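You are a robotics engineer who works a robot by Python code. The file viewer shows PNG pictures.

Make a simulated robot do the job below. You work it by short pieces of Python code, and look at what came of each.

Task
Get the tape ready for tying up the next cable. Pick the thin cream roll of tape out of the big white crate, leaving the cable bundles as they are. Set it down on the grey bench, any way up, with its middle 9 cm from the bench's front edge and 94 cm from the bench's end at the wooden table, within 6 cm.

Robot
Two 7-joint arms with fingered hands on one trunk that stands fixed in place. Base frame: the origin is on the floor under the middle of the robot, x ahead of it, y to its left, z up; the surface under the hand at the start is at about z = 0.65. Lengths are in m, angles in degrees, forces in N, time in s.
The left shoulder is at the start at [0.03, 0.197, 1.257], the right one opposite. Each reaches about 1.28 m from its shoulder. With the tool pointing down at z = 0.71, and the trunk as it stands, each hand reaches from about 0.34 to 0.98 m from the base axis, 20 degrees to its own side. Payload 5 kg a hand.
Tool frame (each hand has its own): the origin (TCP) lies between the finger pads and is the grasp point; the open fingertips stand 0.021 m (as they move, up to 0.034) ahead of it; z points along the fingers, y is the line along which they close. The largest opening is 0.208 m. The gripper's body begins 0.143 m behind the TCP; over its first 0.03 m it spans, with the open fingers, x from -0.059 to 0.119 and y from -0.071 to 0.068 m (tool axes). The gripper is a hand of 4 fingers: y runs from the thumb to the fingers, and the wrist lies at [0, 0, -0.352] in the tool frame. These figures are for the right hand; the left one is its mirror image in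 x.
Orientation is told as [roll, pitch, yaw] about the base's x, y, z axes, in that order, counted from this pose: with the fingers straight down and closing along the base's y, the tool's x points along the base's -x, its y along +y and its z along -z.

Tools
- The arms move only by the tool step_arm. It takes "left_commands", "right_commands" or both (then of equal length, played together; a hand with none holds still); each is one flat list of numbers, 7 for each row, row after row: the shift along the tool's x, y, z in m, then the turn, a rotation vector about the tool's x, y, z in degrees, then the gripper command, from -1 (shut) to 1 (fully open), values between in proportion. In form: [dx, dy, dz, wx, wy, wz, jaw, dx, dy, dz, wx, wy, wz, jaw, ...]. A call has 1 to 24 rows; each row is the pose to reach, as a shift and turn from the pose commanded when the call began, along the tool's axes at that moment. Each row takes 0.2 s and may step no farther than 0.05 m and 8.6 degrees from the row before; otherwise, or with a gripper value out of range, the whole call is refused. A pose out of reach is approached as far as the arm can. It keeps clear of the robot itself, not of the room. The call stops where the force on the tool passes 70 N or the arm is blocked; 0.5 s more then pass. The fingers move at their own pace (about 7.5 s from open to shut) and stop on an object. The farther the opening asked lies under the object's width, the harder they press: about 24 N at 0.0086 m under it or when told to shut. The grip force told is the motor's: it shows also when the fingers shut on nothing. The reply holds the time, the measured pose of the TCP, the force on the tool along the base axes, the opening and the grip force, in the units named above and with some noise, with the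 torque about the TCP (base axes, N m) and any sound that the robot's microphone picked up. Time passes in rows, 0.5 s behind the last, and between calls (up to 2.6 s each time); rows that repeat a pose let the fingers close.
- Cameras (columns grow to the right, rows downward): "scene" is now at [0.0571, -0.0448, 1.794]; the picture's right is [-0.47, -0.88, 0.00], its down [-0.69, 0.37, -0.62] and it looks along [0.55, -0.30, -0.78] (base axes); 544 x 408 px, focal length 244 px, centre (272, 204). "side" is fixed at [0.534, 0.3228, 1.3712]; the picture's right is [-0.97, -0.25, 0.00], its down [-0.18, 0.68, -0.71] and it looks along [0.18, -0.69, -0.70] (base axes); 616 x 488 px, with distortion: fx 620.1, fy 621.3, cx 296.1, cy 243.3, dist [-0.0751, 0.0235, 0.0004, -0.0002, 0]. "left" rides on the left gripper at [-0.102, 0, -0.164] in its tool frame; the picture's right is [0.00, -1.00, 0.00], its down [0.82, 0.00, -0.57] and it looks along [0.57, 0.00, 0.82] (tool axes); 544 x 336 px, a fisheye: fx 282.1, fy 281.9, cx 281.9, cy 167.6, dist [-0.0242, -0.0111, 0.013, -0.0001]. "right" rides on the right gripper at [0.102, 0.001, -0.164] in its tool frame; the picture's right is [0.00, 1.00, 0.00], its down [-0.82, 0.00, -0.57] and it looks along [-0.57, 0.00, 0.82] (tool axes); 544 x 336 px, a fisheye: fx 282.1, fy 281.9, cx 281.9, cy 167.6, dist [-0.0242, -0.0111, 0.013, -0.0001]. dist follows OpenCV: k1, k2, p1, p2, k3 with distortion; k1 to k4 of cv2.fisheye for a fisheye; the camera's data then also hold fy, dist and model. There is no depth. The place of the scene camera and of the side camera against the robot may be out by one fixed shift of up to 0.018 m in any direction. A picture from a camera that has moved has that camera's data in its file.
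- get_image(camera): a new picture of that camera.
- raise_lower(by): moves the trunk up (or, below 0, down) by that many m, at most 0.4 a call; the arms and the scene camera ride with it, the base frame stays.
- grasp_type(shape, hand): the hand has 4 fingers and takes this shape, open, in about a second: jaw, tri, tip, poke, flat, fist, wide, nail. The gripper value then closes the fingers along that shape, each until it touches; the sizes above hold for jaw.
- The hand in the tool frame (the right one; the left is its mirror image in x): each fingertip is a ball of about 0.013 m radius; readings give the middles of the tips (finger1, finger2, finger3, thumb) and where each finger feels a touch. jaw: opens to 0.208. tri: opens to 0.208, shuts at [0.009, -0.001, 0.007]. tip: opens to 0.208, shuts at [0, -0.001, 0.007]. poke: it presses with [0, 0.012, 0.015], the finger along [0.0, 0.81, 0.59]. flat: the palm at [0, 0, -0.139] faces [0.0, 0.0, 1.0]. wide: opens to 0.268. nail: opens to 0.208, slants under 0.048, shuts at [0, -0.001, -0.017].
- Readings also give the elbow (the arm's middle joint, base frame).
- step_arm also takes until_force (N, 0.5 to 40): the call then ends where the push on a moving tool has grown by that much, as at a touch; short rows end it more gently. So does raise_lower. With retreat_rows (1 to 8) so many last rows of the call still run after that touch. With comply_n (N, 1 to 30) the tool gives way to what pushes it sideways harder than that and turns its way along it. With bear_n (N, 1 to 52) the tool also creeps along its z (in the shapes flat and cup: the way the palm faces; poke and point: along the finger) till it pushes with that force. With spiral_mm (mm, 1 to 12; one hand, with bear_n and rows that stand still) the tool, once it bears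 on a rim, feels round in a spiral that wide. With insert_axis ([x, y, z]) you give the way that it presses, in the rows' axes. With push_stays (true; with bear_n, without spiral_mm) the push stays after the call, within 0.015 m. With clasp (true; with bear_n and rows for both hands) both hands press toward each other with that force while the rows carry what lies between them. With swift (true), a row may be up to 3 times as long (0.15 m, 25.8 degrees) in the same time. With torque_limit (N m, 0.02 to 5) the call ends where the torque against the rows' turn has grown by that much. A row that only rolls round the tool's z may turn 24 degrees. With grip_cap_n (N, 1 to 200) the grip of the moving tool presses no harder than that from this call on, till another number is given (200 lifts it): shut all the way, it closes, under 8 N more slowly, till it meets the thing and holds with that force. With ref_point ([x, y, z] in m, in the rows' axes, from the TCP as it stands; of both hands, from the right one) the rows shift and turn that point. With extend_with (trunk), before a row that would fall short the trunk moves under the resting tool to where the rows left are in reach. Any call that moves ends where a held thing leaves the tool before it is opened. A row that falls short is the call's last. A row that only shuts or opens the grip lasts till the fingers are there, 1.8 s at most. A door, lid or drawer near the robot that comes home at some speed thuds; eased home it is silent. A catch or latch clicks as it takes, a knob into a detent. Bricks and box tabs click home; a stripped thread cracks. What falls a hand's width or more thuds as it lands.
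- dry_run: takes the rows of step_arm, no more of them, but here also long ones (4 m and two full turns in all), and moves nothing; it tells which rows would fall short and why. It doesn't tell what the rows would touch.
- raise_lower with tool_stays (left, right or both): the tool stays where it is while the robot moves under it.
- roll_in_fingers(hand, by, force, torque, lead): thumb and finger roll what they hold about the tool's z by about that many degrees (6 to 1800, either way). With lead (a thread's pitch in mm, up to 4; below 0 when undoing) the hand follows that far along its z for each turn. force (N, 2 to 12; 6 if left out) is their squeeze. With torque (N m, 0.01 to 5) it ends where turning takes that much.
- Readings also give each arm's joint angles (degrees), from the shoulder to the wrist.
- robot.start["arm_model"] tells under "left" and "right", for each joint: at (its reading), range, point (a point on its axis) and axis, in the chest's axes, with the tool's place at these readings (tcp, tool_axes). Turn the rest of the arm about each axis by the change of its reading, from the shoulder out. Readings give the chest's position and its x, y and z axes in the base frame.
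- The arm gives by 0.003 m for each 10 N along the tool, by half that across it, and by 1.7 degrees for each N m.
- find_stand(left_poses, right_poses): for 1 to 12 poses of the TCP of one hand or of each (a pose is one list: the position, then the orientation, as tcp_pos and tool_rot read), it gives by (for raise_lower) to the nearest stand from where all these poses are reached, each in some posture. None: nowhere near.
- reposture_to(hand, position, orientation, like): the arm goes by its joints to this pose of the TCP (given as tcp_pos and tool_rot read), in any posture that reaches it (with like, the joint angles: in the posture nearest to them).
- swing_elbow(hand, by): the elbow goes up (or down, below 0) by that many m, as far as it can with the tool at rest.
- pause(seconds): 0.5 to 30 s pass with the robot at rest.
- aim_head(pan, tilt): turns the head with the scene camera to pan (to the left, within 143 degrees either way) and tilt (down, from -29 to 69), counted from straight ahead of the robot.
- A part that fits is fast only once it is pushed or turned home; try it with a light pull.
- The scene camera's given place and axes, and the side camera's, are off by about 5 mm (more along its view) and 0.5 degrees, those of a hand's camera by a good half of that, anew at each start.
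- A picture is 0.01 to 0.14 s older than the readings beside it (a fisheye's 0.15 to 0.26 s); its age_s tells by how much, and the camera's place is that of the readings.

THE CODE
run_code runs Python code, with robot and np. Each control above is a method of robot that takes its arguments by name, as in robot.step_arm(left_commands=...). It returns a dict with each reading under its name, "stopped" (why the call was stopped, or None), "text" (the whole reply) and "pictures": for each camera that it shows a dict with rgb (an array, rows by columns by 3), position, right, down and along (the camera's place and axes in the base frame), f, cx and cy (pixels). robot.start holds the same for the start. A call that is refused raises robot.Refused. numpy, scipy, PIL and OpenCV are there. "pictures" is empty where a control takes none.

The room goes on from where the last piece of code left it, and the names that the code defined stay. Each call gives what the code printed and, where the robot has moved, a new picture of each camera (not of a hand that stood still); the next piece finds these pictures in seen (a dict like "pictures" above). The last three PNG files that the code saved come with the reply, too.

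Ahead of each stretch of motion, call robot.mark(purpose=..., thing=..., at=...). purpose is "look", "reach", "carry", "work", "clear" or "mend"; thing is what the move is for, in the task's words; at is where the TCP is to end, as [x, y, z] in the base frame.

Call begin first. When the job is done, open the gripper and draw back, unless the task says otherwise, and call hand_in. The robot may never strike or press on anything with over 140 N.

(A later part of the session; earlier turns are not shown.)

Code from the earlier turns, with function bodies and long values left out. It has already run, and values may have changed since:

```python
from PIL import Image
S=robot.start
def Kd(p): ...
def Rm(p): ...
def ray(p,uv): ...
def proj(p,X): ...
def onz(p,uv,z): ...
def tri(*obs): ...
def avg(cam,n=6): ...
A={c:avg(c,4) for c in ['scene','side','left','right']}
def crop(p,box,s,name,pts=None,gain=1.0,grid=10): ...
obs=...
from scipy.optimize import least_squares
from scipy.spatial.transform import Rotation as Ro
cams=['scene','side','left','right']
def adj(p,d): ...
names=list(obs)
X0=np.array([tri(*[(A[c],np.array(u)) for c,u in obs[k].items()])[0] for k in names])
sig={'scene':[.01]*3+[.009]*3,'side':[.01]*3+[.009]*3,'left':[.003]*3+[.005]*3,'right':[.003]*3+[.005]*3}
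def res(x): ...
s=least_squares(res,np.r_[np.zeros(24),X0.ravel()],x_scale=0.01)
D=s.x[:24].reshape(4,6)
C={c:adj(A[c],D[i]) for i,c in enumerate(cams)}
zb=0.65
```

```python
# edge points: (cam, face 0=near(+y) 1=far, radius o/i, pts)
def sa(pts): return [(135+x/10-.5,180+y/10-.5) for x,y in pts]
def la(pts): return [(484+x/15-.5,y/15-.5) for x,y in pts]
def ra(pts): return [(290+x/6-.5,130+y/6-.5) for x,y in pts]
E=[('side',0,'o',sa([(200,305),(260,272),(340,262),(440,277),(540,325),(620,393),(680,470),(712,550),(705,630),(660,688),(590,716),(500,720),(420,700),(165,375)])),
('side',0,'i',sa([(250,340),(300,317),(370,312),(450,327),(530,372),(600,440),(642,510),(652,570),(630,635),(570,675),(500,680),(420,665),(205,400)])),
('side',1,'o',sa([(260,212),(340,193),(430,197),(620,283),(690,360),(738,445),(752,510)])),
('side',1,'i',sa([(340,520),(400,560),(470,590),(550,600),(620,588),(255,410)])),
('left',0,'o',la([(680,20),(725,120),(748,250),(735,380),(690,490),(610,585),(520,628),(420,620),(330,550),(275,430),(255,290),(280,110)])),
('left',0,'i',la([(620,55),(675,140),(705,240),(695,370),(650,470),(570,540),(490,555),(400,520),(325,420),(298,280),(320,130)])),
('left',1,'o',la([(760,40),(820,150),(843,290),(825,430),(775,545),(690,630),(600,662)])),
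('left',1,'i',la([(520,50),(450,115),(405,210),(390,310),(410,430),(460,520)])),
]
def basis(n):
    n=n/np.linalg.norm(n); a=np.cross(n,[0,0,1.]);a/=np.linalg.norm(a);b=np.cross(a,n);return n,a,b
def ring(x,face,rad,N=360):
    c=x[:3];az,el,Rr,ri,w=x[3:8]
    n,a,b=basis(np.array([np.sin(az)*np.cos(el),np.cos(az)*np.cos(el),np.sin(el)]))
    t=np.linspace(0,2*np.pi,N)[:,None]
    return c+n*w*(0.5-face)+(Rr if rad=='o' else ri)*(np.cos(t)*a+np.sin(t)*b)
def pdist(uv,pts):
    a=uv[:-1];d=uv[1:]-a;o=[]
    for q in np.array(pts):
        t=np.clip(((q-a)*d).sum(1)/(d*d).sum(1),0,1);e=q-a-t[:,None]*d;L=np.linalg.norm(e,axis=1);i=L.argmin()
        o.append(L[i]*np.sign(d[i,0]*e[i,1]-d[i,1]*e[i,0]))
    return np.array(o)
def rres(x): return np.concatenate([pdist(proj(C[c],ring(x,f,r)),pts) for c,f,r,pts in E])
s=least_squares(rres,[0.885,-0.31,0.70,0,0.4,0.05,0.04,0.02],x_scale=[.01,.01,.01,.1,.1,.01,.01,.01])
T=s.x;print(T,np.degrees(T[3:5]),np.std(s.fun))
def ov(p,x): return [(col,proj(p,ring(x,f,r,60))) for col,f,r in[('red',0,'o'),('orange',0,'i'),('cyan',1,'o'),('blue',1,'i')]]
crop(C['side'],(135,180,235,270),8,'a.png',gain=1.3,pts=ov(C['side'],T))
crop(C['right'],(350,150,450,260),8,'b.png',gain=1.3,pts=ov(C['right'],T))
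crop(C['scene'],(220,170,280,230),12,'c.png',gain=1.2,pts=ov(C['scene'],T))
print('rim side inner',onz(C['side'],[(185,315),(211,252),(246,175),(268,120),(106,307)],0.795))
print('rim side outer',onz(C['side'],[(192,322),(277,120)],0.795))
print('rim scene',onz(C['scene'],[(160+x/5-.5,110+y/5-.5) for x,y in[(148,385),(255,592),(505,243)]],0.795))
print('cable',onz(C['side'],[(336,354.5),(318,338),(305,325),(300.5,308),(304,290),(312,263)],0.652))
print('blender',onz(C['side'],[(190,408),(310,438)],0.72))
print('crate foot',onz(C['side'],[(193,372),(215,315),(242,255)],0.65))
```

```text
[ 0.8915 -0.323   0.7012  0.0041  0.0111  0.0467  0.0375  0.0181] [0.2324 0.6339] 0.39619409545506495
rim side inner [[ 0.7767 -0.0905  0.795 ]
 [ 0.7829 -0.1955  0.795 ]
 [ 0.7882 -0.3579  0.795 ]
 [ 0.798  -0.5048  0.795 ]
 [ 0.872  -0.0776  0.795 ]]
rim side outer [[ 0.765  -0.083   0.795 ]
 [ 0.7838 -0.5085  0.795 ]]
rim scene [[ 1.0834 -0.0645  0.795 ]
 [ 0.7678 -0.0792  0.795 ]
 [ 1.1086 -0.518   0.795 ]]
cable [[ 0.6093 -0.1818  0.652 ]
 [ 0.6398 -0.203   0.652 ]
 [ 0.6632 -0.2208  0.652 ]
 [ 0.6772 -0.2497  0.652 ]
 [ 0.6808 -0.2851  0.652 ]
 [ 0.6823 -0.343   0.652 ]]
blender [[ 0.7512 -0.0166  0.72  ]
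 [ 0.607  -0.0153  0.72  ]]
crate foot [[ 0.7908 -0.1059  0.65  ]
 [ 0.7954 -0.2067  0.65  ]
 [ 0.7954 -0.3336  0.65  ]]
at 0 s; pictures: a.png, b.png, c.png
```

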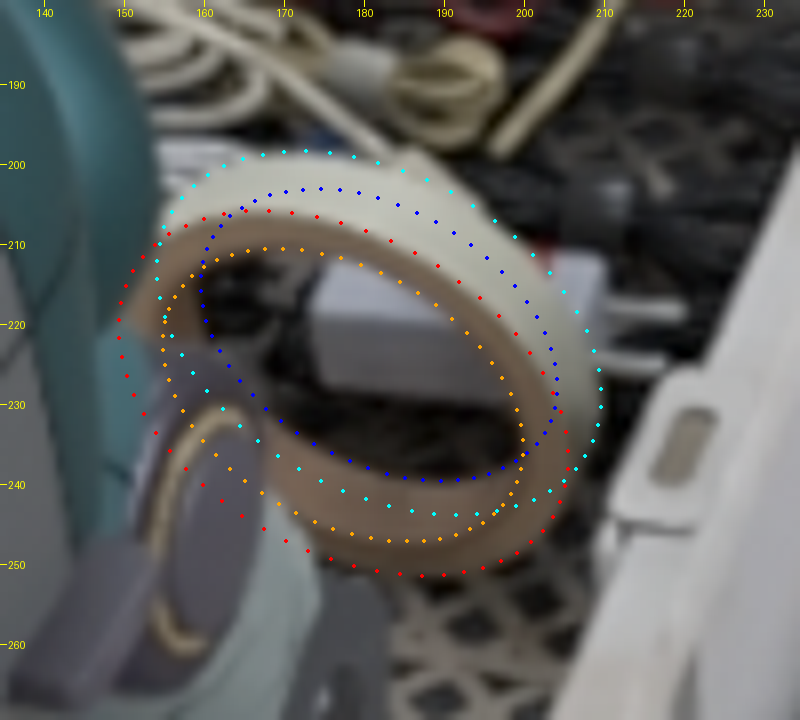

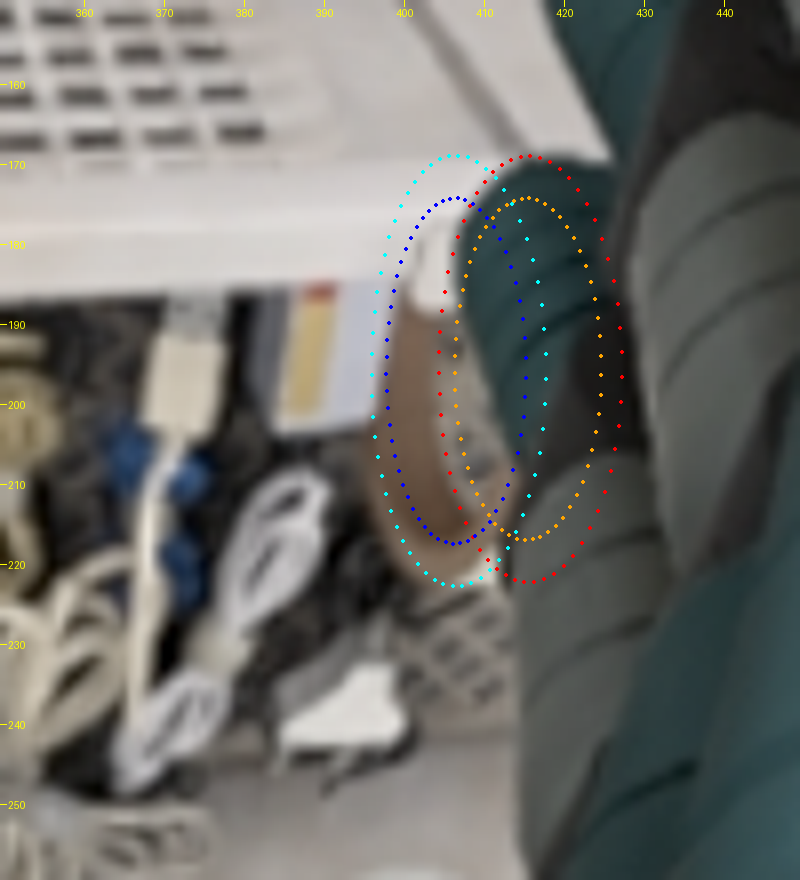

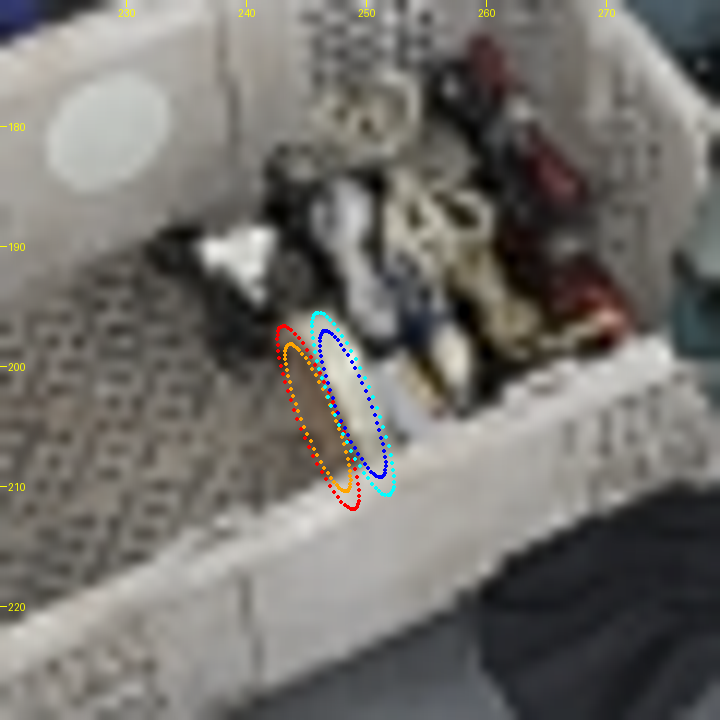

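```python
R0=np.diag([-1.,1,-1])
def Rof(rpy): return Ro.from_euler('xyz',rpy,degrees=True).as_matrix()@R0
def rpy(R): return Ro.from_matrix(R@R0.T).as_euler('xyz',degrees=True)
def rot(ax,a): return Ro.from_euler(ax,a,degrees=True).as_matrix()
def Rg(th,ph): return rot('y',-ph)@rot('x',-th)@rot('z',-90)@R0
c0=T[:3].copy()
p_now=np.array(S['right_tcp_pos']);R_now=Rof(S['right_tool_rot'])
def row(p0,Ra,p,R,j): return list(Ra.T@(np.array(p)-p0))+list(Ro.from_matrix(Ra.T@R).as_rotvec(degrees=True))+[j]
for th in(25,35,40):
  for ph in(0,10,20):
    R=Rg(th,ph);p=c0-0.02*R[:,2];w=p-0.352*R[:,2]
    fs=robot.find_stand(right_poses=[list(map(float,list(p)+list(rpy(R))))])
    print(th,ph,R[:,2],R[:,1],np.linalg.norm(w-[0.03,-0.197,1.257]).round(3),fs['text'][:200])
# finger geometry in the tool frame from the right hand's camera
def onplane(p,uv,o,n):
    r=ray(p,uv);c=np.array(p['position']);return c+r*(((o-c)@n)/(r@n))[:,None]
for nm,uv,xo in[('thumb disc1',(111,203),.017),('thumb disc2',(118,154),.013),('thumb tip',(135,146),0),('f disc base',(492,284),.055),('f disc1',(494,149),.052),('f disc2',(466,107),.05),('f tip',(443,104),.037)]:
    X=onplane(A['right'],[uv],p_now+xo*R_now[:,0],R_now[:,0])[0];print(nm,R_now.T@(X-p_now))
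print('plug',tri((C['right'],np.array((393,238))),(C['scene'],np.array((239.7,191)))))
print('white bundle',tri((C['right'],np.array((384,218))),(C['scene'],np.array((251,195)))))
print('cream bundle',tri((C['right'],np.array((347,258))),(C['scene'],np.array((250,179)))))
print('black', onz(C['scene'],[(238,199),(233,190),(243,193)],0.67))
crop(A['scene'],(265,120,345,220),10,'a.png',gain=1.3)
crop(A['scene'],(95,160,195,260),10,'b.png',gain=1.3)
```

```text
25 0 [ 0.     -0.4226 -0.9063] [ 1.  0. -0.] 0.889 by: -0.1
25 10 [ 0.1574 -0.4226 -0.8925] [0.9848 0.     0.1736] 0.834 by: -0.1
25 20 [ 0.31   -0.4226 -0.8517] [0.9397 0.     0.342 ] 0.784 by: -0.1
35 0 [ 0.     -0.5736 -0.8192] [ 1.  0. -0.] 0.902 by: None
35 10 [ 0.1422 -0.5736 -0.8067] [0.9848 0.     0.1736] 0.853 by: -0.1
35 20 [ 0.2802 -0.5736 -0.7698] [0.9397 0.     0.342 ] 0.809 by: -0.1
40 0 [ 0.     -0.6428 -0.766 ] [ 1.  0. -0.] 0.91 by: None
40 10 [ 0.133  -0.6428 -0.7544] [0.9848 0.     0.1736] 0.865 by: -0.1
40 20 [ 0.262  -0.6428 -0.7198] [0.9397 0.     0.342 ] 0.824 by: -0.1
thumb disc1 [ 0.017  -0.0885 -0.0732]
thumb disc2 [ 0.013  -0.1145 -0.0191]
thumb tip [ 0.     -0.1201  0.0137]
f disc base [ 0.055   0.0455 -0.1418]
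f disc1 [ 0.052   0.0937 -0.0781]
f disc2 [ 0.05    0.1135 -0.0238]
f tip [0.037  0.1193 0.0121]
plug (array([ 1.0063, -0.3241,  0.6967]), [array([ 0.1, -0.2]), array([ 0. , -0.1])])
white bundle (array([ 0.9345, -0.3663,  0.7097]), [array([-0. ,  0.1]), array([0., 0.])])
cream bundle (array([ 1.0557, -0.4155,  0.7057]), [array([-0.5,  1.2]), array([-0. ,  0.4])])
black [[ 0.9749 -0.2965  0.67  ]
 [ 1.0558 -0.2977  0.67  ]
 [ 1.0044 -0.3421  0.67  ]]
at 0 s; pictures: scene, side, a.png, b.png
```

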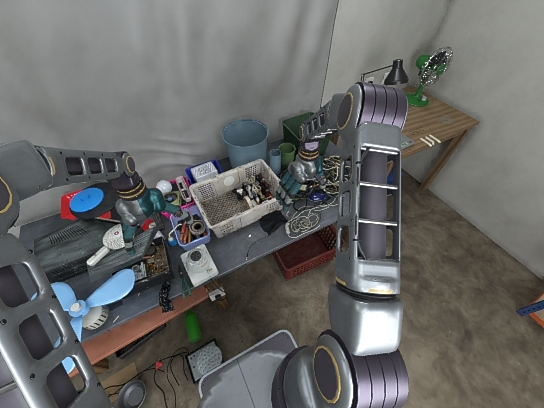

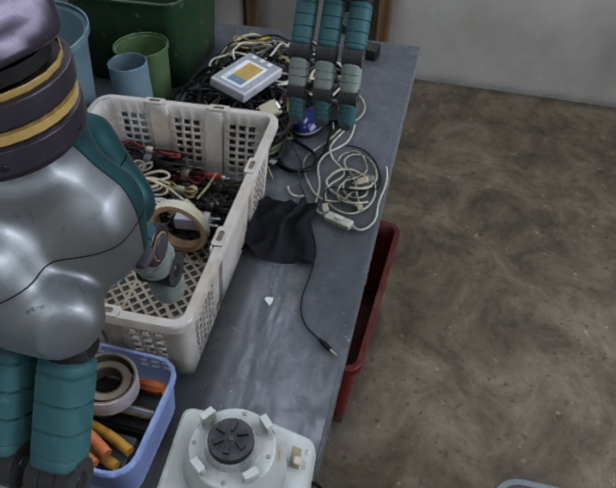

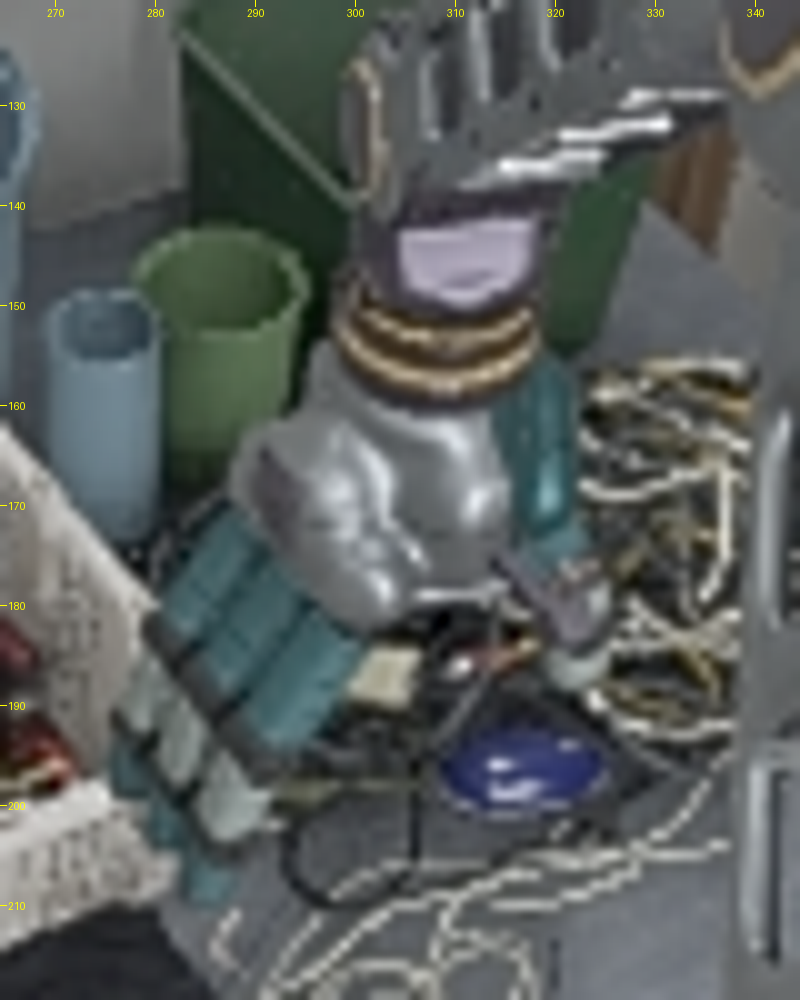

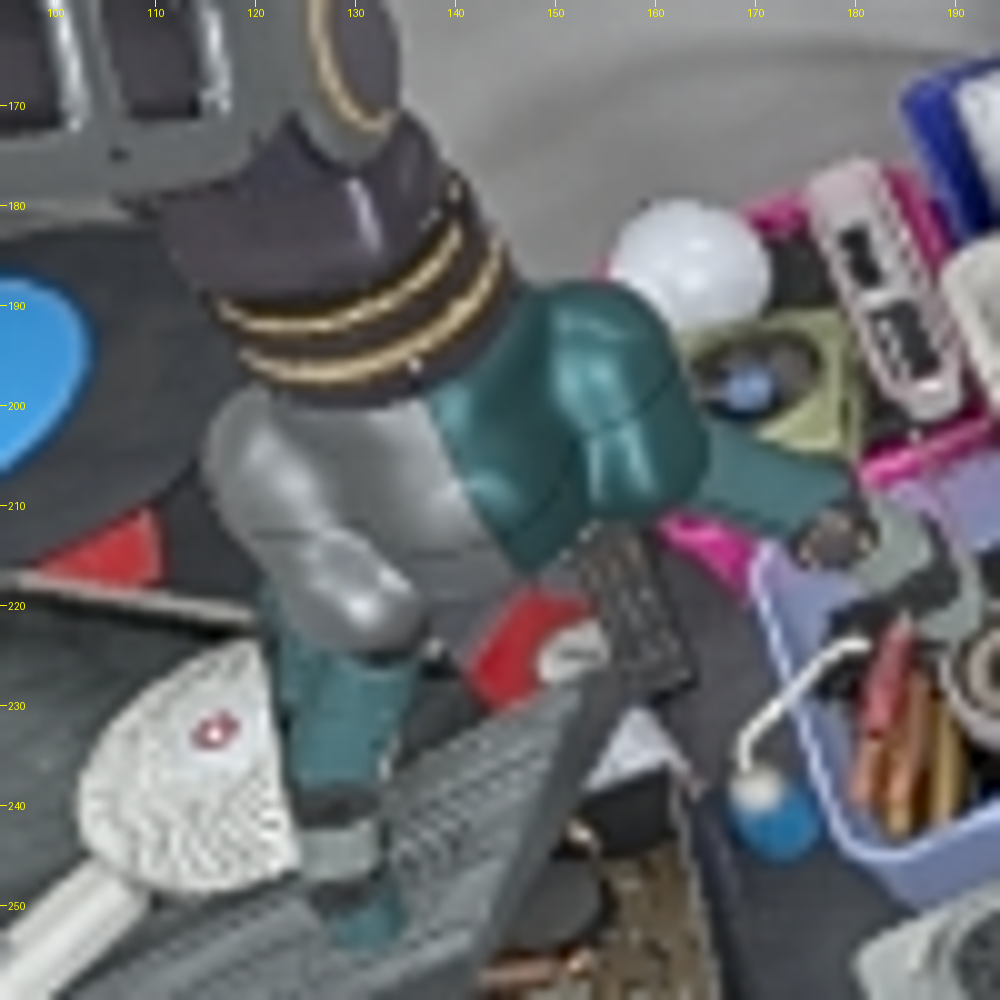

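```python
for yaw in (70,80,90):
    rows=row(p_now,R_now,[0.8915,-0.323,0.86],R0,-.5)+row(p_now,R_now,[0.8915,-0.323,0.752],R0,-.5)+row(p_now,R_now,[0.8915,-0.31,0.93],R0,-.5)+row(p_now,R_now,[0.675,-0.183,0.93],Rof([0,0,yaw]),-.5)+row(p_now,R_now,[0.675,-0.183,0.748],Rof([0,0,yaw]),-.5)
    print(yaw,robot.dry_run(right_commands=rows)['text'])
```

```text
70 every row is in reach
right fingertips at the last pose, as now bent (base frame): [[0.552, -0.178, 0.741], [0.565, -0.143, 0.741], [0.577, -0.108, 0.741], [0.786, -0.223, 0.744]]
80 every row is in reach
right fingertips at the last pose, as now bent (base frame): [[0.553, -0.199, 0.741], [0.56, -0.162, 0.741], [0.566, -0.126, 0.741], [0.791, -0.203, 0.744]]
90 every row is in reach
right fingertips at the last pose, as now bent (base frame): [[0.558, -0.22, 0.741], [0.558, -0.183, 0.741], [0.558, -0.146, 0.741], [0.793, -0.183, 0.744]]
at 0 s; pictures: scene, side
```

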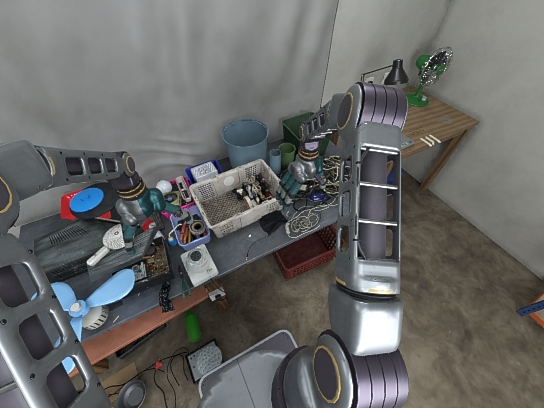

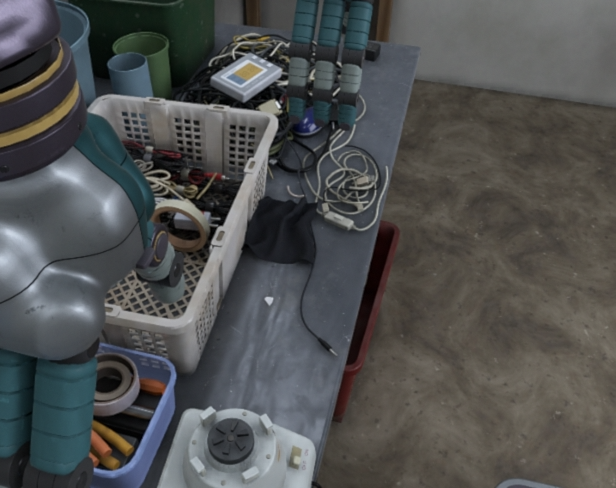

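```python
from math import comb
def bez(Pts,t):
    n=len(Pts)-1;return sum(comb(n,i)*t**i*(1-t)**(n-i)*np.array(P,float) for i,P in enumerate(Pts))
def ease(t): return t*t*(3-2*t)
def path(Pts,N):
    ts=np.linspace(0,1,400);Q=np.array([bez(Pts,t) for t in ts]);L=np.r_[0,np.cumsum(np.linalg.norm(np.diff(Q,axis=0),axis=1))]
    return [bez(Pts,np.interp(ease((i+1)/N)*L[-1],L,ts)) for i in range(N)]
hov=np.array([0.8915,-0.323,0.805])
robot.mark(purpose='reach',thing='thin cream roll of tape',at=[0.8915,-0.323,0.753])
r=robot.grasp_type(shape='tip',hand='right');print(r['right_fingertips'],r['right_tcp_pos'])
pc=np.array(r['right_tcp_pos']);Rc=Rof(r['right_tool_rot'])
rows=[]
for q in path([pc,[0.80,-0.42,0.89],[0.8915,-0.323,0.90],hov],24): rows+=row(pc,Rc,q,R0,-0.54)
r=robot.step_arm(right_commands=rows);print(r['text'])
pc=hov.copy();Rc=R0.copy()
```

```text
[[0.0367, 0.1612, -0.0173], [0.0002, 0.1159, 0.0088], [-0.0367, 0.1612, -0.016], [-0.0003, -0.12, 0.0067]] [0.6973, -0.5446, 0.8804]
time_s: 6.8
left_tcp_pos: [0.7442, 0.1081, 0.9511]
left_tool_rot: [0.1, 0.1, 0.1]
left_wrist_force: [-0.1, 0.2, 0.6]
left_wrist_torque: [-0.02, 0.0, 0.0]
left_width: 0.2079
left_gripper_force: 0.1
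left_shape: jaw
left_fingertips: [[-0.0371, 0.117, 0.0075], [0.0006, 0.1172, 0.0085], [0.0362, 0.1171, 0.0069], [0.0, -0.1207, 0.0062]]
left_joint angles: [-13.9, 46.3, -8.7, 89.3, -18.2, 48.9, 110.2]
left_elbow: [0.3961, 0.2204, 1.5674]
right_tcp_pos: [0.8899, -0.3211, 0.8071]
right_tool_rot: [-0.1, -0.3, -0.1]
right_wrist_force: [0.0, -0.1, 0.2]
right_wrist_torque: [-0.01, -0.02, 0.0]
right_width: 0.0497
right_gripper_force: 0.1
right_shape: tip
right_fingertips: [[0.0375, 0.1631, -0.0201], [0.0002, 0.0371, 0.008], [-0.0372, 0.1637, -0.0193], [-0.0001, -0.0397, 0.0053]]
right_joint angles: [6.0, 68.5, -9.1, 51.6, -13.6, 57.2, -92.0]
right_elbow: [0.4869, -0.2937, 1.3657]
right joints allow a turn about the tool's z of: [290.0, -90.0]
trunk travel left (down, up): [-0.109, 0.381]
chest position: [0.0058, -0.0013, 1.2554]
chest axes: [[1.0, 0.0, -0.0051], [0.0, 1.0, 0.0007], [0.0051, -0.0007, 1.0]]
head pan, tilt: [-28.2, 51.1]
at 7 s; pictures: scene, right, side
```

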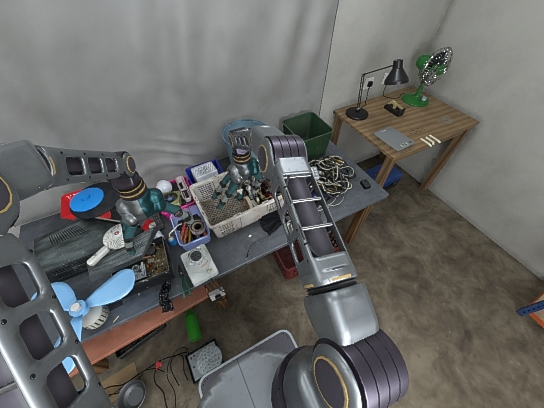

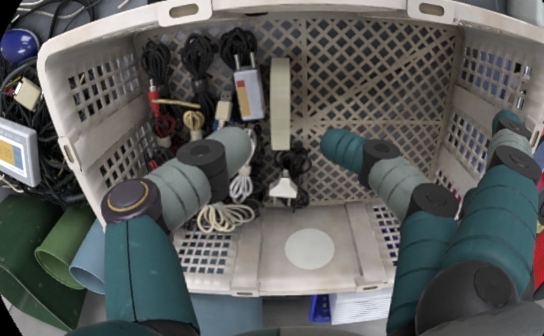

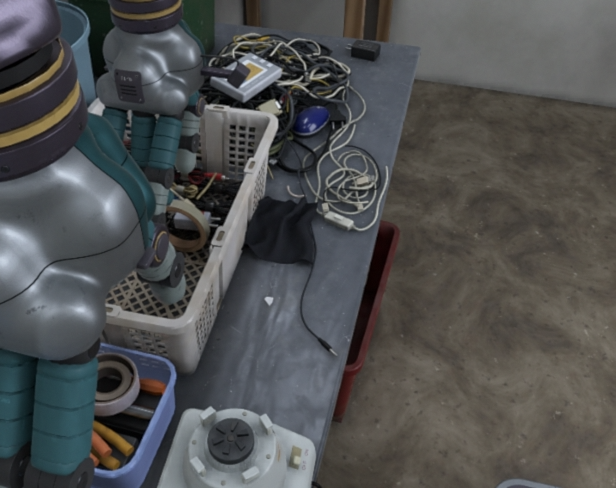

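```python
B={c:avg(c,4) for c in ['scene','side','right']}
rr=robot.get_image(camera='right');print(rr['text'])
print({a:b for a,b in B['right'].items() if a!='rgb'})
CB={c:adj(B[c],D[cams.index(c)]) for c in B}
pm=np.array(r['right_tcp_pos']);Rmm=Rof(r['right_tool_rot'])
tips=pm+np.array(r['right_fingertips'])@Rmm.T;print(tips)
def ball(p,c,rad=0.013):
    v=c-np.array(p['position']);n,a,b=basis(v);t=np.linspace(0,2*np.pi,40)[:,None];return proj(p,c+rad*(np.cos(t)*a+np.sin(t)*b))
crop(CB['right'],(200,40,370,190),6,'a.png',gain=1.3,pts=ov(CB['right'],T)[::2]+[('lime',ball(CB['right'],t)) for t in tips[[1,3]]])
crop(CB['side'],(125,130,235,260),8,'b.png',gain=1.3,pts=ov(CB['side'],T)[::2]+[('lime',ball(CB['side'],t)) for t in tips])
crop(CB['scene'],(320,140,420,240),8,'c.png',gain=1.3,pts=[('red',proj(CB['scene'],[[0.598,-1.127,.65],[0.8,-1.127,.65],[0.598,-0.9,.65]]))])
```

```text
taken
{'position': array([ 0.7866, -0.3205,  0.971 ]), 'right': array([ 0.0055,  1.    , -0.0024]), 'down': array([ 0.8185, -0.0031,  0.5744]), 'along': array([ 0.5744, -0.0051, -0.8185]), 'f': 282.1, 'cx': 281.9, 'cy': 167.6, 'fy': 281.9, 'dist': array([-0.0242, -0.0111,  0.013 , -0.0001]), 'model': 'fisheye', 'age_s': 0.206}
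[[ 0.8526 -0.1579  0.8267]
 [ 0.8898 -0.284   0.799 ]
 [ 0.9273 -0.1574  0.8263]
 [ 0.89   -0.3608  0.8019]]
at 7 s; pictures: a.png, b.png, c.png
```

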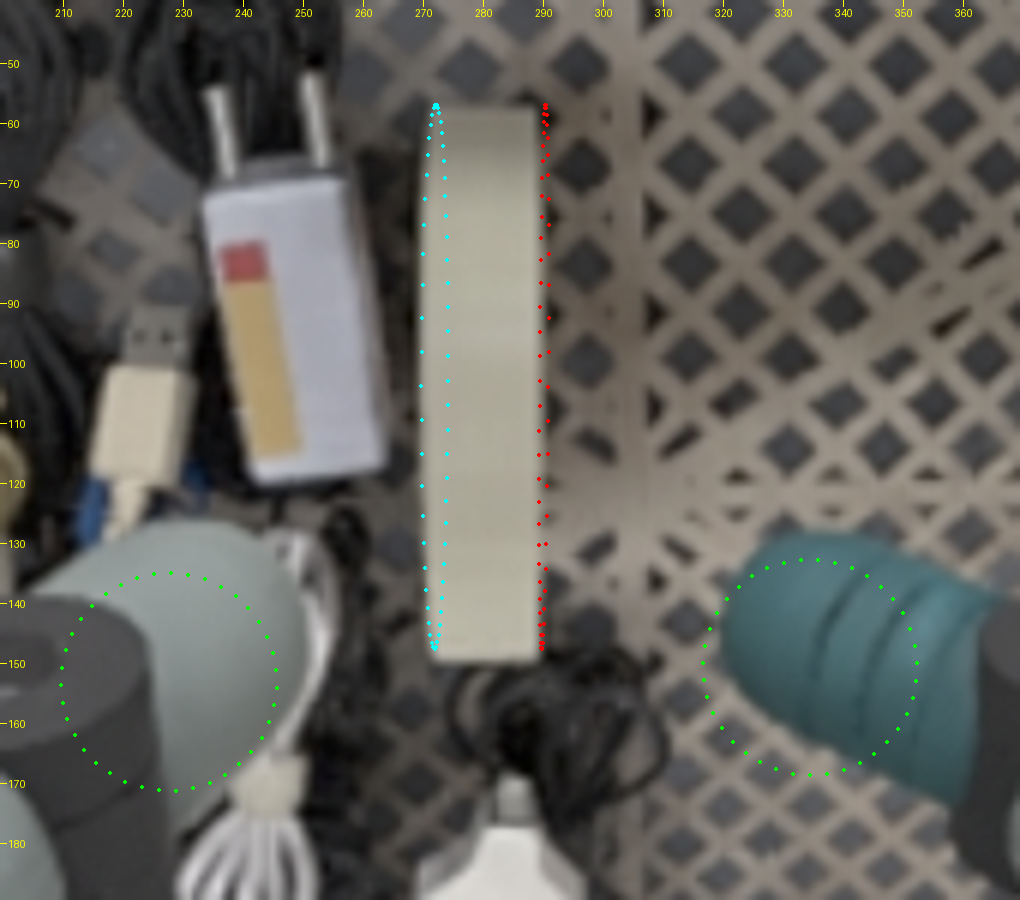

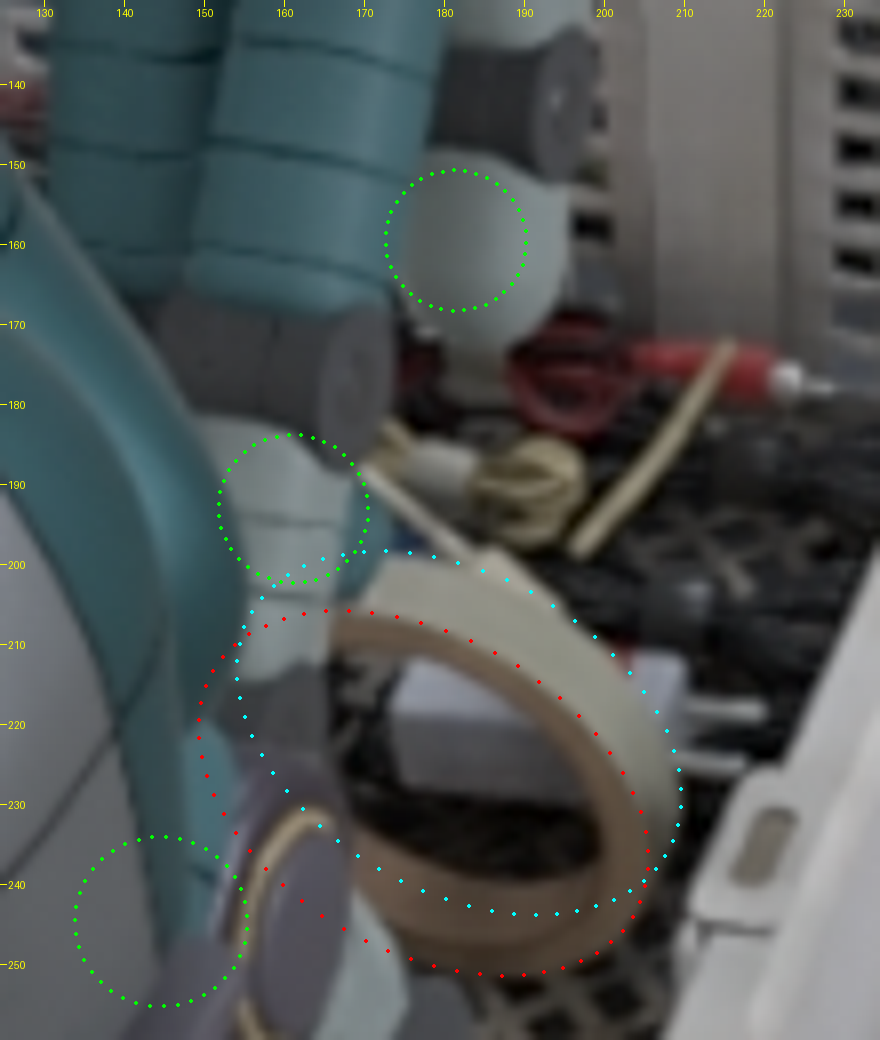

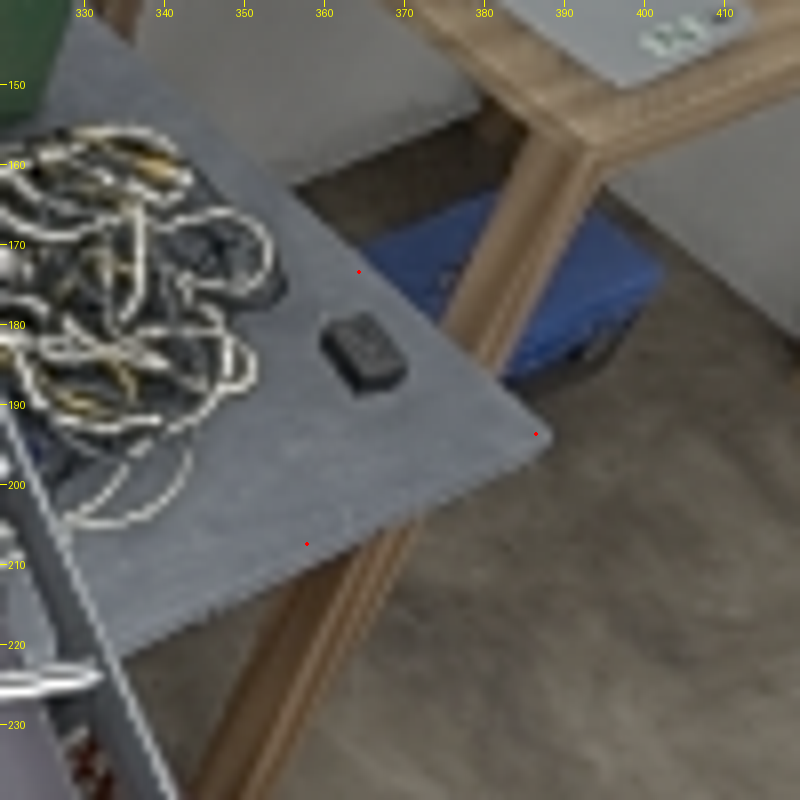

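```python
tR=p_now+np.array(S['right_fingertips'])@R_now.T
tL=np.array(S['left_tcp_pos'])+np.array(S['left_fingertips'])@Rof(S['left_tool_rot']).T
crop(C['side'],(275,60,375,140),9,'a.png',gain=1.4,pts=[('lime',ball(C['side'],t)) for t in tR])
crop(C['side'],(120,230,210,320),9,'b.png',gain=1.4,pts=[('lime',ball(C['side'],t)) for t in tL])
crop(C['right'],(90,70,490,210),3,'c1.png',gain=1.4,grid=20,pts=[('lime',ball(C['right'],t)) for t in tR])
crop(C['left'],(90,70,490,210),3,'c2.png',gain=1.6,grid=20,pts=[('lime',ball(C['left'],t)) for t in tL])
Image.fromarray(np.vstack([np.array(Image.open('c1.png')),np.array(Image.open('c2.png'))])).save('c.png')
import os;os.remove('c1.png');os.remove('c2.png')
```

```text
at 7 s; pictures: a.png, b.png, c.png
```

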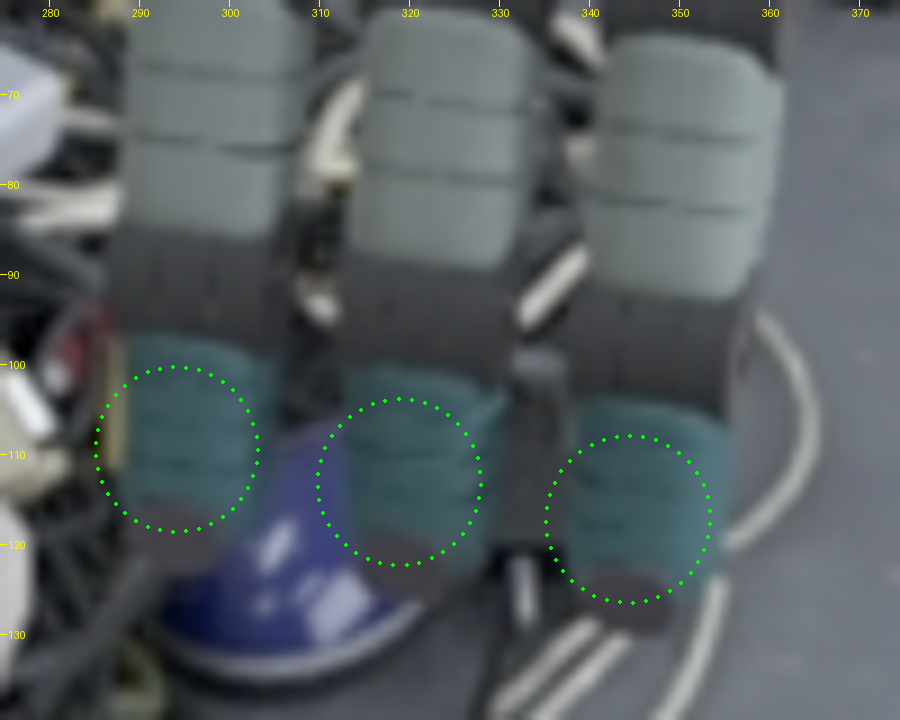

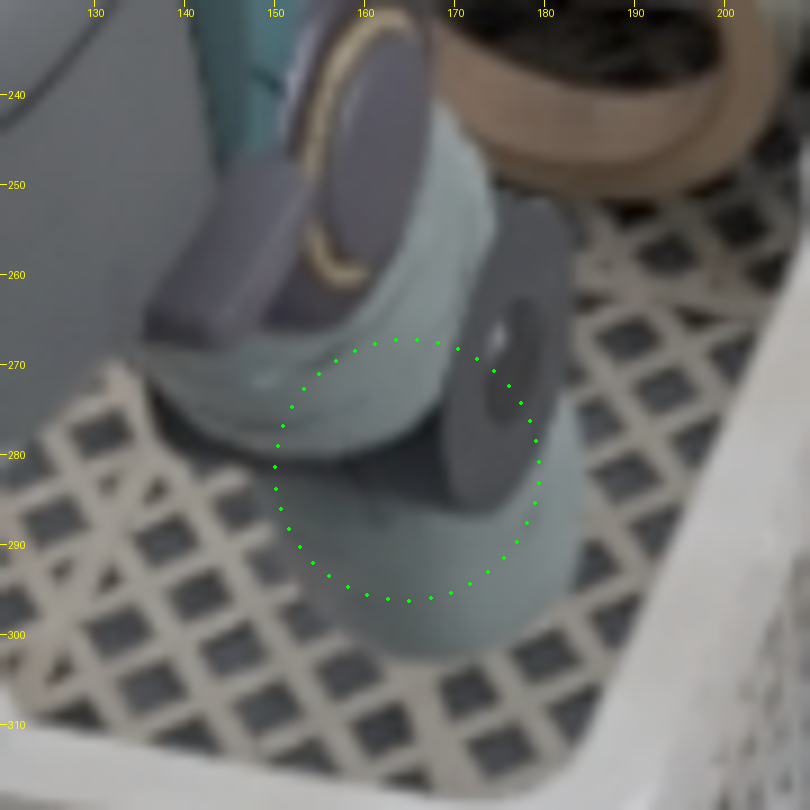

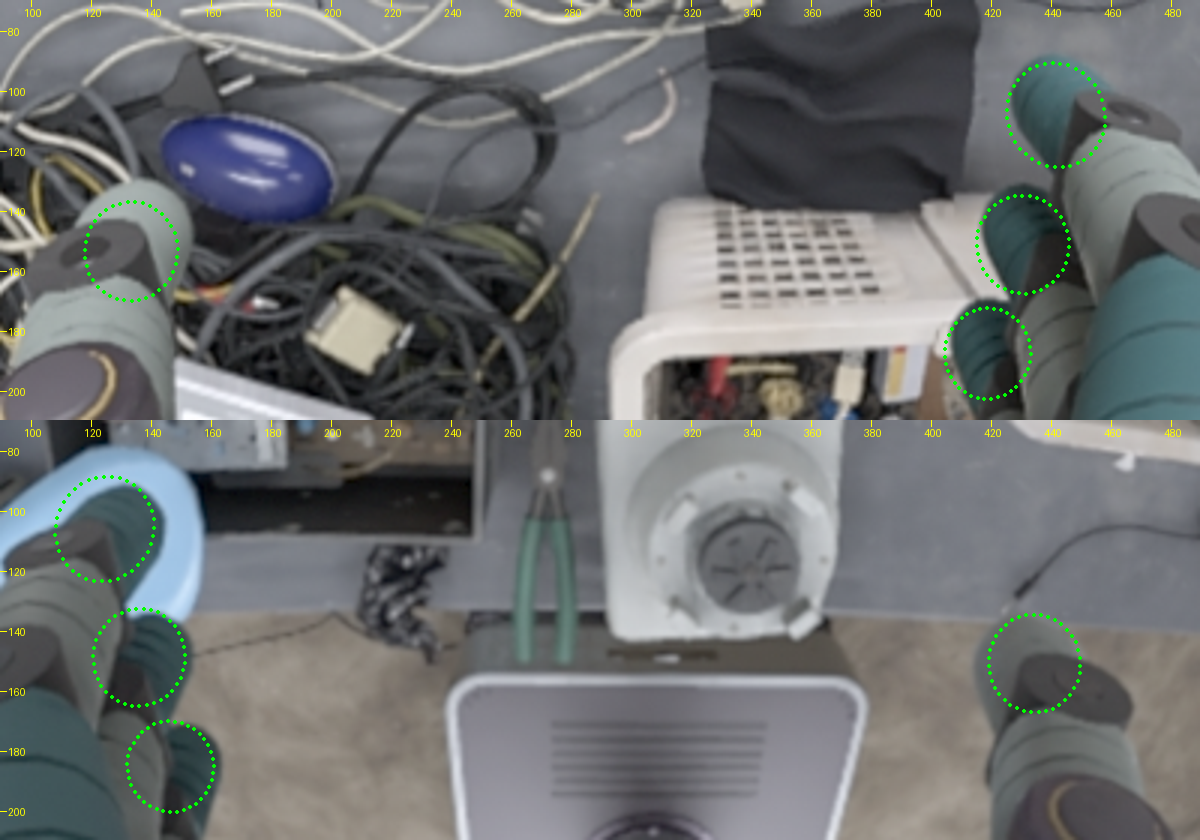

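```python
known=[('side',A['side'],tR[0],(346.3,120)),('side',A['side'],tR[1],(320.8,116.5)),('side',A['side'],tR[2],(295.8,113)),('side',A['side'],tL[3],(167.3,285.5)),
('side',A['side'],tips[3],(184.3,162.3)),
('right',A['right'],tR[0],(442.5,104.5)),('right',A['right'],tR[1],(431.5,146.5)),('right',A['right'],tR[2],(420.5,183.5)),('right',A['right'],tR[3],(135,148.5)),
('right',B['right'],tips[1],(336.5,145)),('right',B['right'],tips[3],(229,148)),
('left',A['left'],tL[0],(128.5,107.5)),('left',A['left'],tL[1],(139,149.5)),('left',A['left'],tL[2],(150,186)),('left',A['left'],tL[3],(433,153))]
obs2={'charger':(263.3,117.3),'sticker':(309.5,248.5)}
def res2(x):
    D=x[:24].reshape(4,6);X=x[24:].reshape(-1,3)
    r=[res(x)]
    for c,p,Xk,u in known: r.append((proj(adj(p,D[cams.index(c)]),Xk)[0]-u)/1.8)
    for k,u in obs2.items(): r.append((proj(adj(B['right'],D[3]),X[names.index(k)])[0]-u)/1.2)
    r.append((proj(adj(B['scene'],D[0]),X[2])[0]-(388,193.5))/1.)
    return np.concatenate(r)
s2=least_squares(res2,np.r_[D.ravel(),X0.ravel()],x_scale=0.01)
D2=s2.x[:24].reshape(4,6);print(D2,s2.cost)
for k,X in zip(names,s2.x[24:].reshape(-1,3)):print(k,X)
C={c:adj(A[c],D2[i]) for i,c in enumerate(cams)};CB={c:adj(B[c],D2[cams.index(c)]) for c in B}
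def rres2(x):
    u0=proj(CB['right'],ring(x,0,'o'));u1=proj(CB['right'],ring(x,1,'o'))
    return np.r_[rres(x),2*(u0[:,1].min()-57.2),2*(u0[:,1].max()-149.4),2*(u0[:,0].max()-289.8),2*(u1[:,0].min()-269.6)]
s=least_squares(rres2,T,x_scale=[.01,.01,.01,.1,.1,.01,.01,.01]);T2=s.x;print(T2,np.std(s.fun),s.fun[-4:])
```

```text
[[ 0.0036 -0.0004 -0.0049  0.005  -0.0015  0.007 ]
 [ 0.0046 -0.0035 -0.0054  0.0009  0.0014 -0.    ]
 [ 0.0043  0.002   0.0045 -0.0012 -0.0017  0.003 ]
 [-0.     -0.002   0.002  -0.0014 -0.0016  0.0024]] 8.772160573088366
jack [ 0.6124 -0.1832  0.6521]
scrap [ 0.7314 -0.2552  0.6508]
corner [ 0.6023 -1.1309  0.6495]
slotF [ 0.7852 -0.227   0.7985]
slotR1 [ 0.8953 -0.5234  0.7963]
slotR2 [ 1.0103 -0.5185  0.7975]
charger [ 0.9159 -0.3447  0.6948]
sticker [ 1.0935 -0.2868  0.7293]
yellowend [ 0.9075 -0.4207  0.6768]
hub [0.6863 0.0285 0.7645]
sc1 [ 0.685  -0.0128  0.747 ]
sc2 [0.727  0.0344 0.7475]
sc3 [0.6816 0.0691 0.7465]
sc4 [0.645  0.0293 0.7462]
[ 0.8964 -0.3253  0.7014  0.0026  0.0049  0.0476  0.0378  0.0177] 0.4376974792200837 [ 0.4793 -0.8848  0.5091 -0.0744]
at 7 s; pictures: none, as the robot has not moved
```

```python
g=np.array([0.8955,-0.3235,0.7505])
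robot.mark(purpose='reach',thing='thin cream roll of tape',at=g.tolist())
pc=pm.copy();Rc=Rof([0,-0.2,0])
rows=[]
for q in path([pc,[g[0],g[1],0.78],g],8): rows+=row(pc,Rc,q,R0,-0.62)
r=robot.step_arm(right_commands=rows,until_force=5)
def show(r): print(r['stopped'],'\n'.join(l for l in r['text'].split('\n') if not l.startswith(('left_','chest','head','trunk'))))
show(r);pc=g.copy();Rc=R0.copy()
G={c:adj(avg(c,3),D2[cams.index(c)]) for c in ['side','right']}
tips=np.array(r['right_tcp_pos'])+np.array(r['right_fingertips'])@Rof(r['right_tool_rot']).T;print(tips)
crop(G['right'],(200,60,370,210),6,'a.png',gain=1.3,pts=ov(G['right'],T2)[::2]+[('lime',ball(G['right'],t)) for t in tips[[1,3]]])
crop(G['side'],(125,150,235,270),8,'b.png',gain=1.5,pts=ov(G['side'],T2)[::2]+[('lime',ball(G['side'],t)) for t in tips])
```

```text
None time_s: 9.7
right_tcp_pos: [0.8949, -0.3238, 0.7506]
right_tool_rot: [0.0, 0.2, -0.2]
right_wrist_force: [0.1, 0.3, -0.1]
right_wrist_torque: [-0.02, 0.04, -0.02]
right_width: 0.0398
right_gripper_force: 0.1
right_shape: tip
right_fingertips: [[0.0365, 0.1608, -0.0171], [-0.0001, 0.0322, 0.008], [-0.0375, 0.1608, -0.0167], [-0.0004, -0.0345, 0.0057]]
right_joint angles: [7.9, 74.7, -8.7, 45.5, -13.6, 57.0, -92.7]
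right_elbow: [0.4978, -0.2923, 1.313]
right joints allow a turn about the tool's z of: [290.0, -90.0]
[[ 0.859  -0.1629  0.7678]
 [ 0.8951 -0.2916  0.7426]
 [ 0.933  -0.1631  0.7672]
 [ 0.8952 -0.3583  0.7449]]
at 10 s; pictures: scene, right, side, a.png, b.png
```

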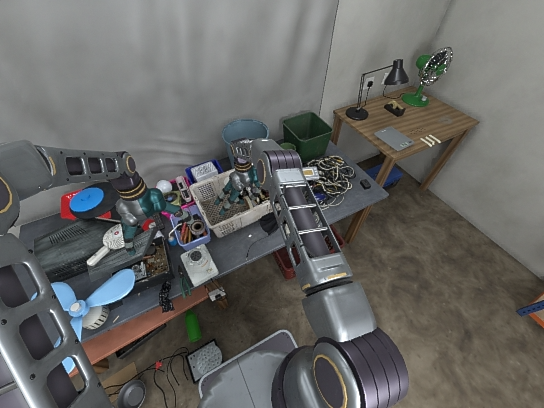

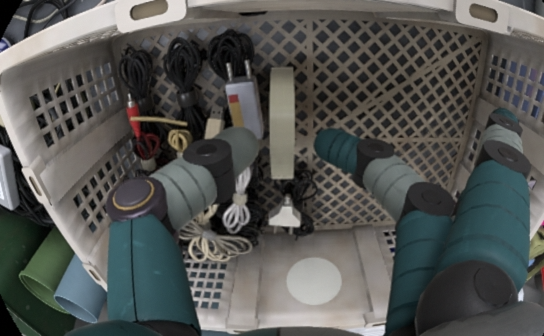

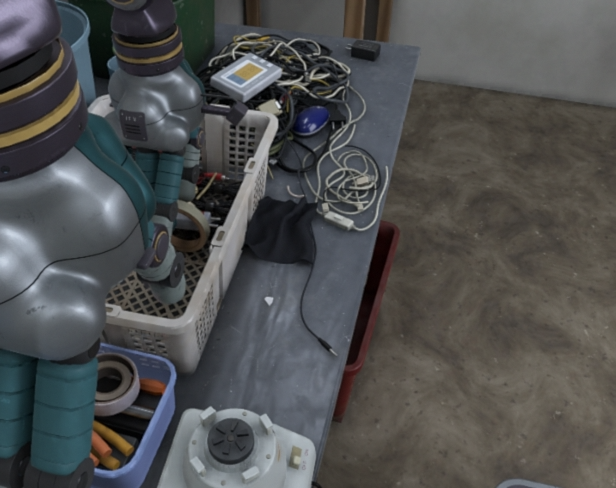

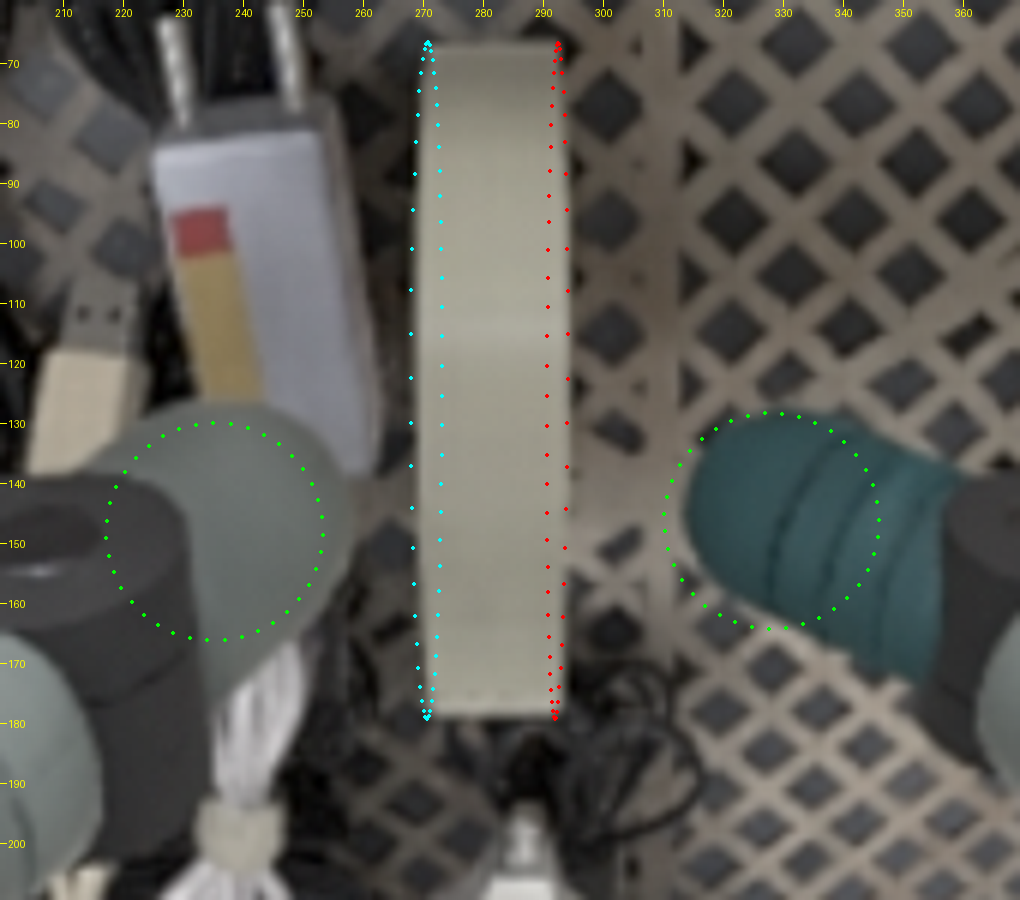

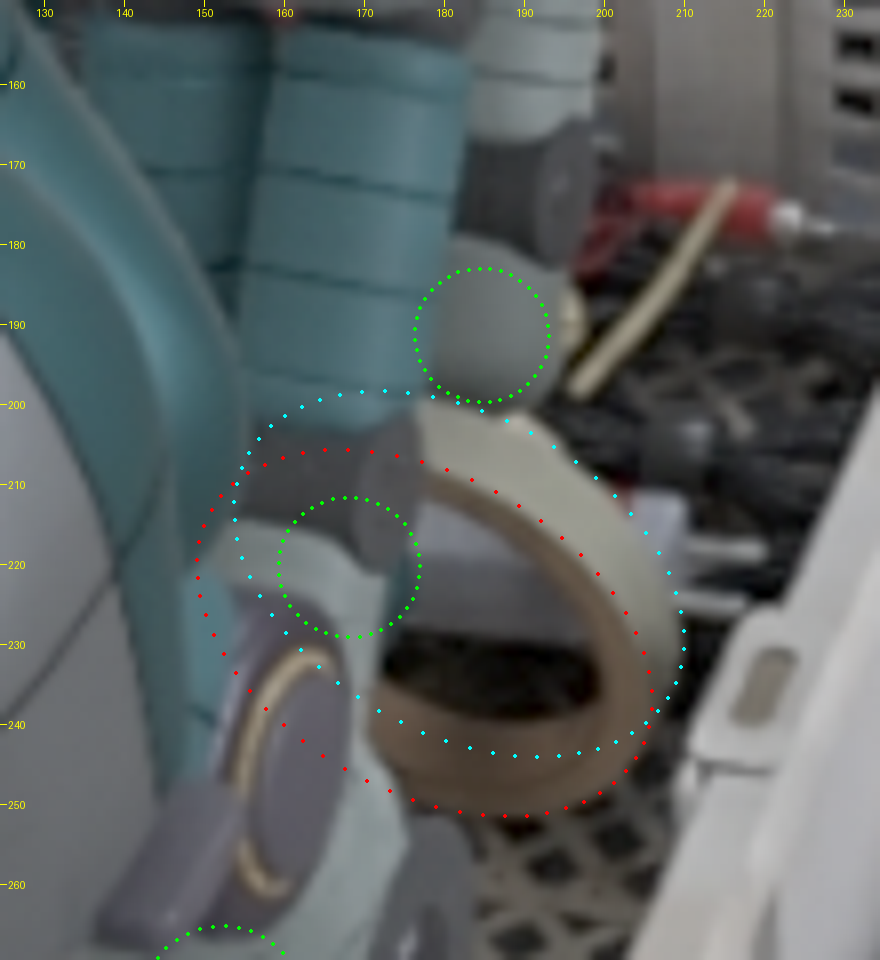

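```python
r=robot.step_arm(right_commands=[0,0,0,0,0,0,-1],grip_cap_n=9)
show(r)
H={c:adj(avg(c,3),D2[cams.index(c)]) for c in ['side','right']}
crop(H['right'],(200,50,370,210),6,'a.png',gain=1.3,pts=ov(H['right'],T2)[::2])
crop(H['side'],(125,150,235,270),8,'b.png',gain=1.5,pts=ov(H['side'],T2)[::2])
```

```text
None time_s: 11.6
right_tcp_pos: [0.8949, -0.3238, 0.7506]
right_tool_rot: [-0.1, 0.2, -0.2]
right_wrist_force: [-0.3, 0.3, -0.7]
right_mean force: [0.02, 0.01, -0.02]
right_wrist_torque: [-0.05, 0.01, 0.0]
right_width: 0.0138
right_gripper_force: 9.4
right_shape: tip
right_fingertips: [[0.0371, 0.1453, -0.0031], [0.0008, 0.0165, 0.0079], [-0.0375, 0.1445, -0.004], [0.0002, -0.023, 0.0056]]
right_touch: [-, [-0.0001, 0.0067, 0.0078], -, [0.0006, -0.0097, 0.006]]
right_joint angles: [7.9, 74.7, -8.7, 45.6, -13.7, 56.9, -92.7]
right_elbow: [0.4978, -0.2923, 1.313]
right joints allow a turn about the tool's z of: [290.0, -90.0]
at 12 s; pictures: scene, right, side, a.png, b.png
```

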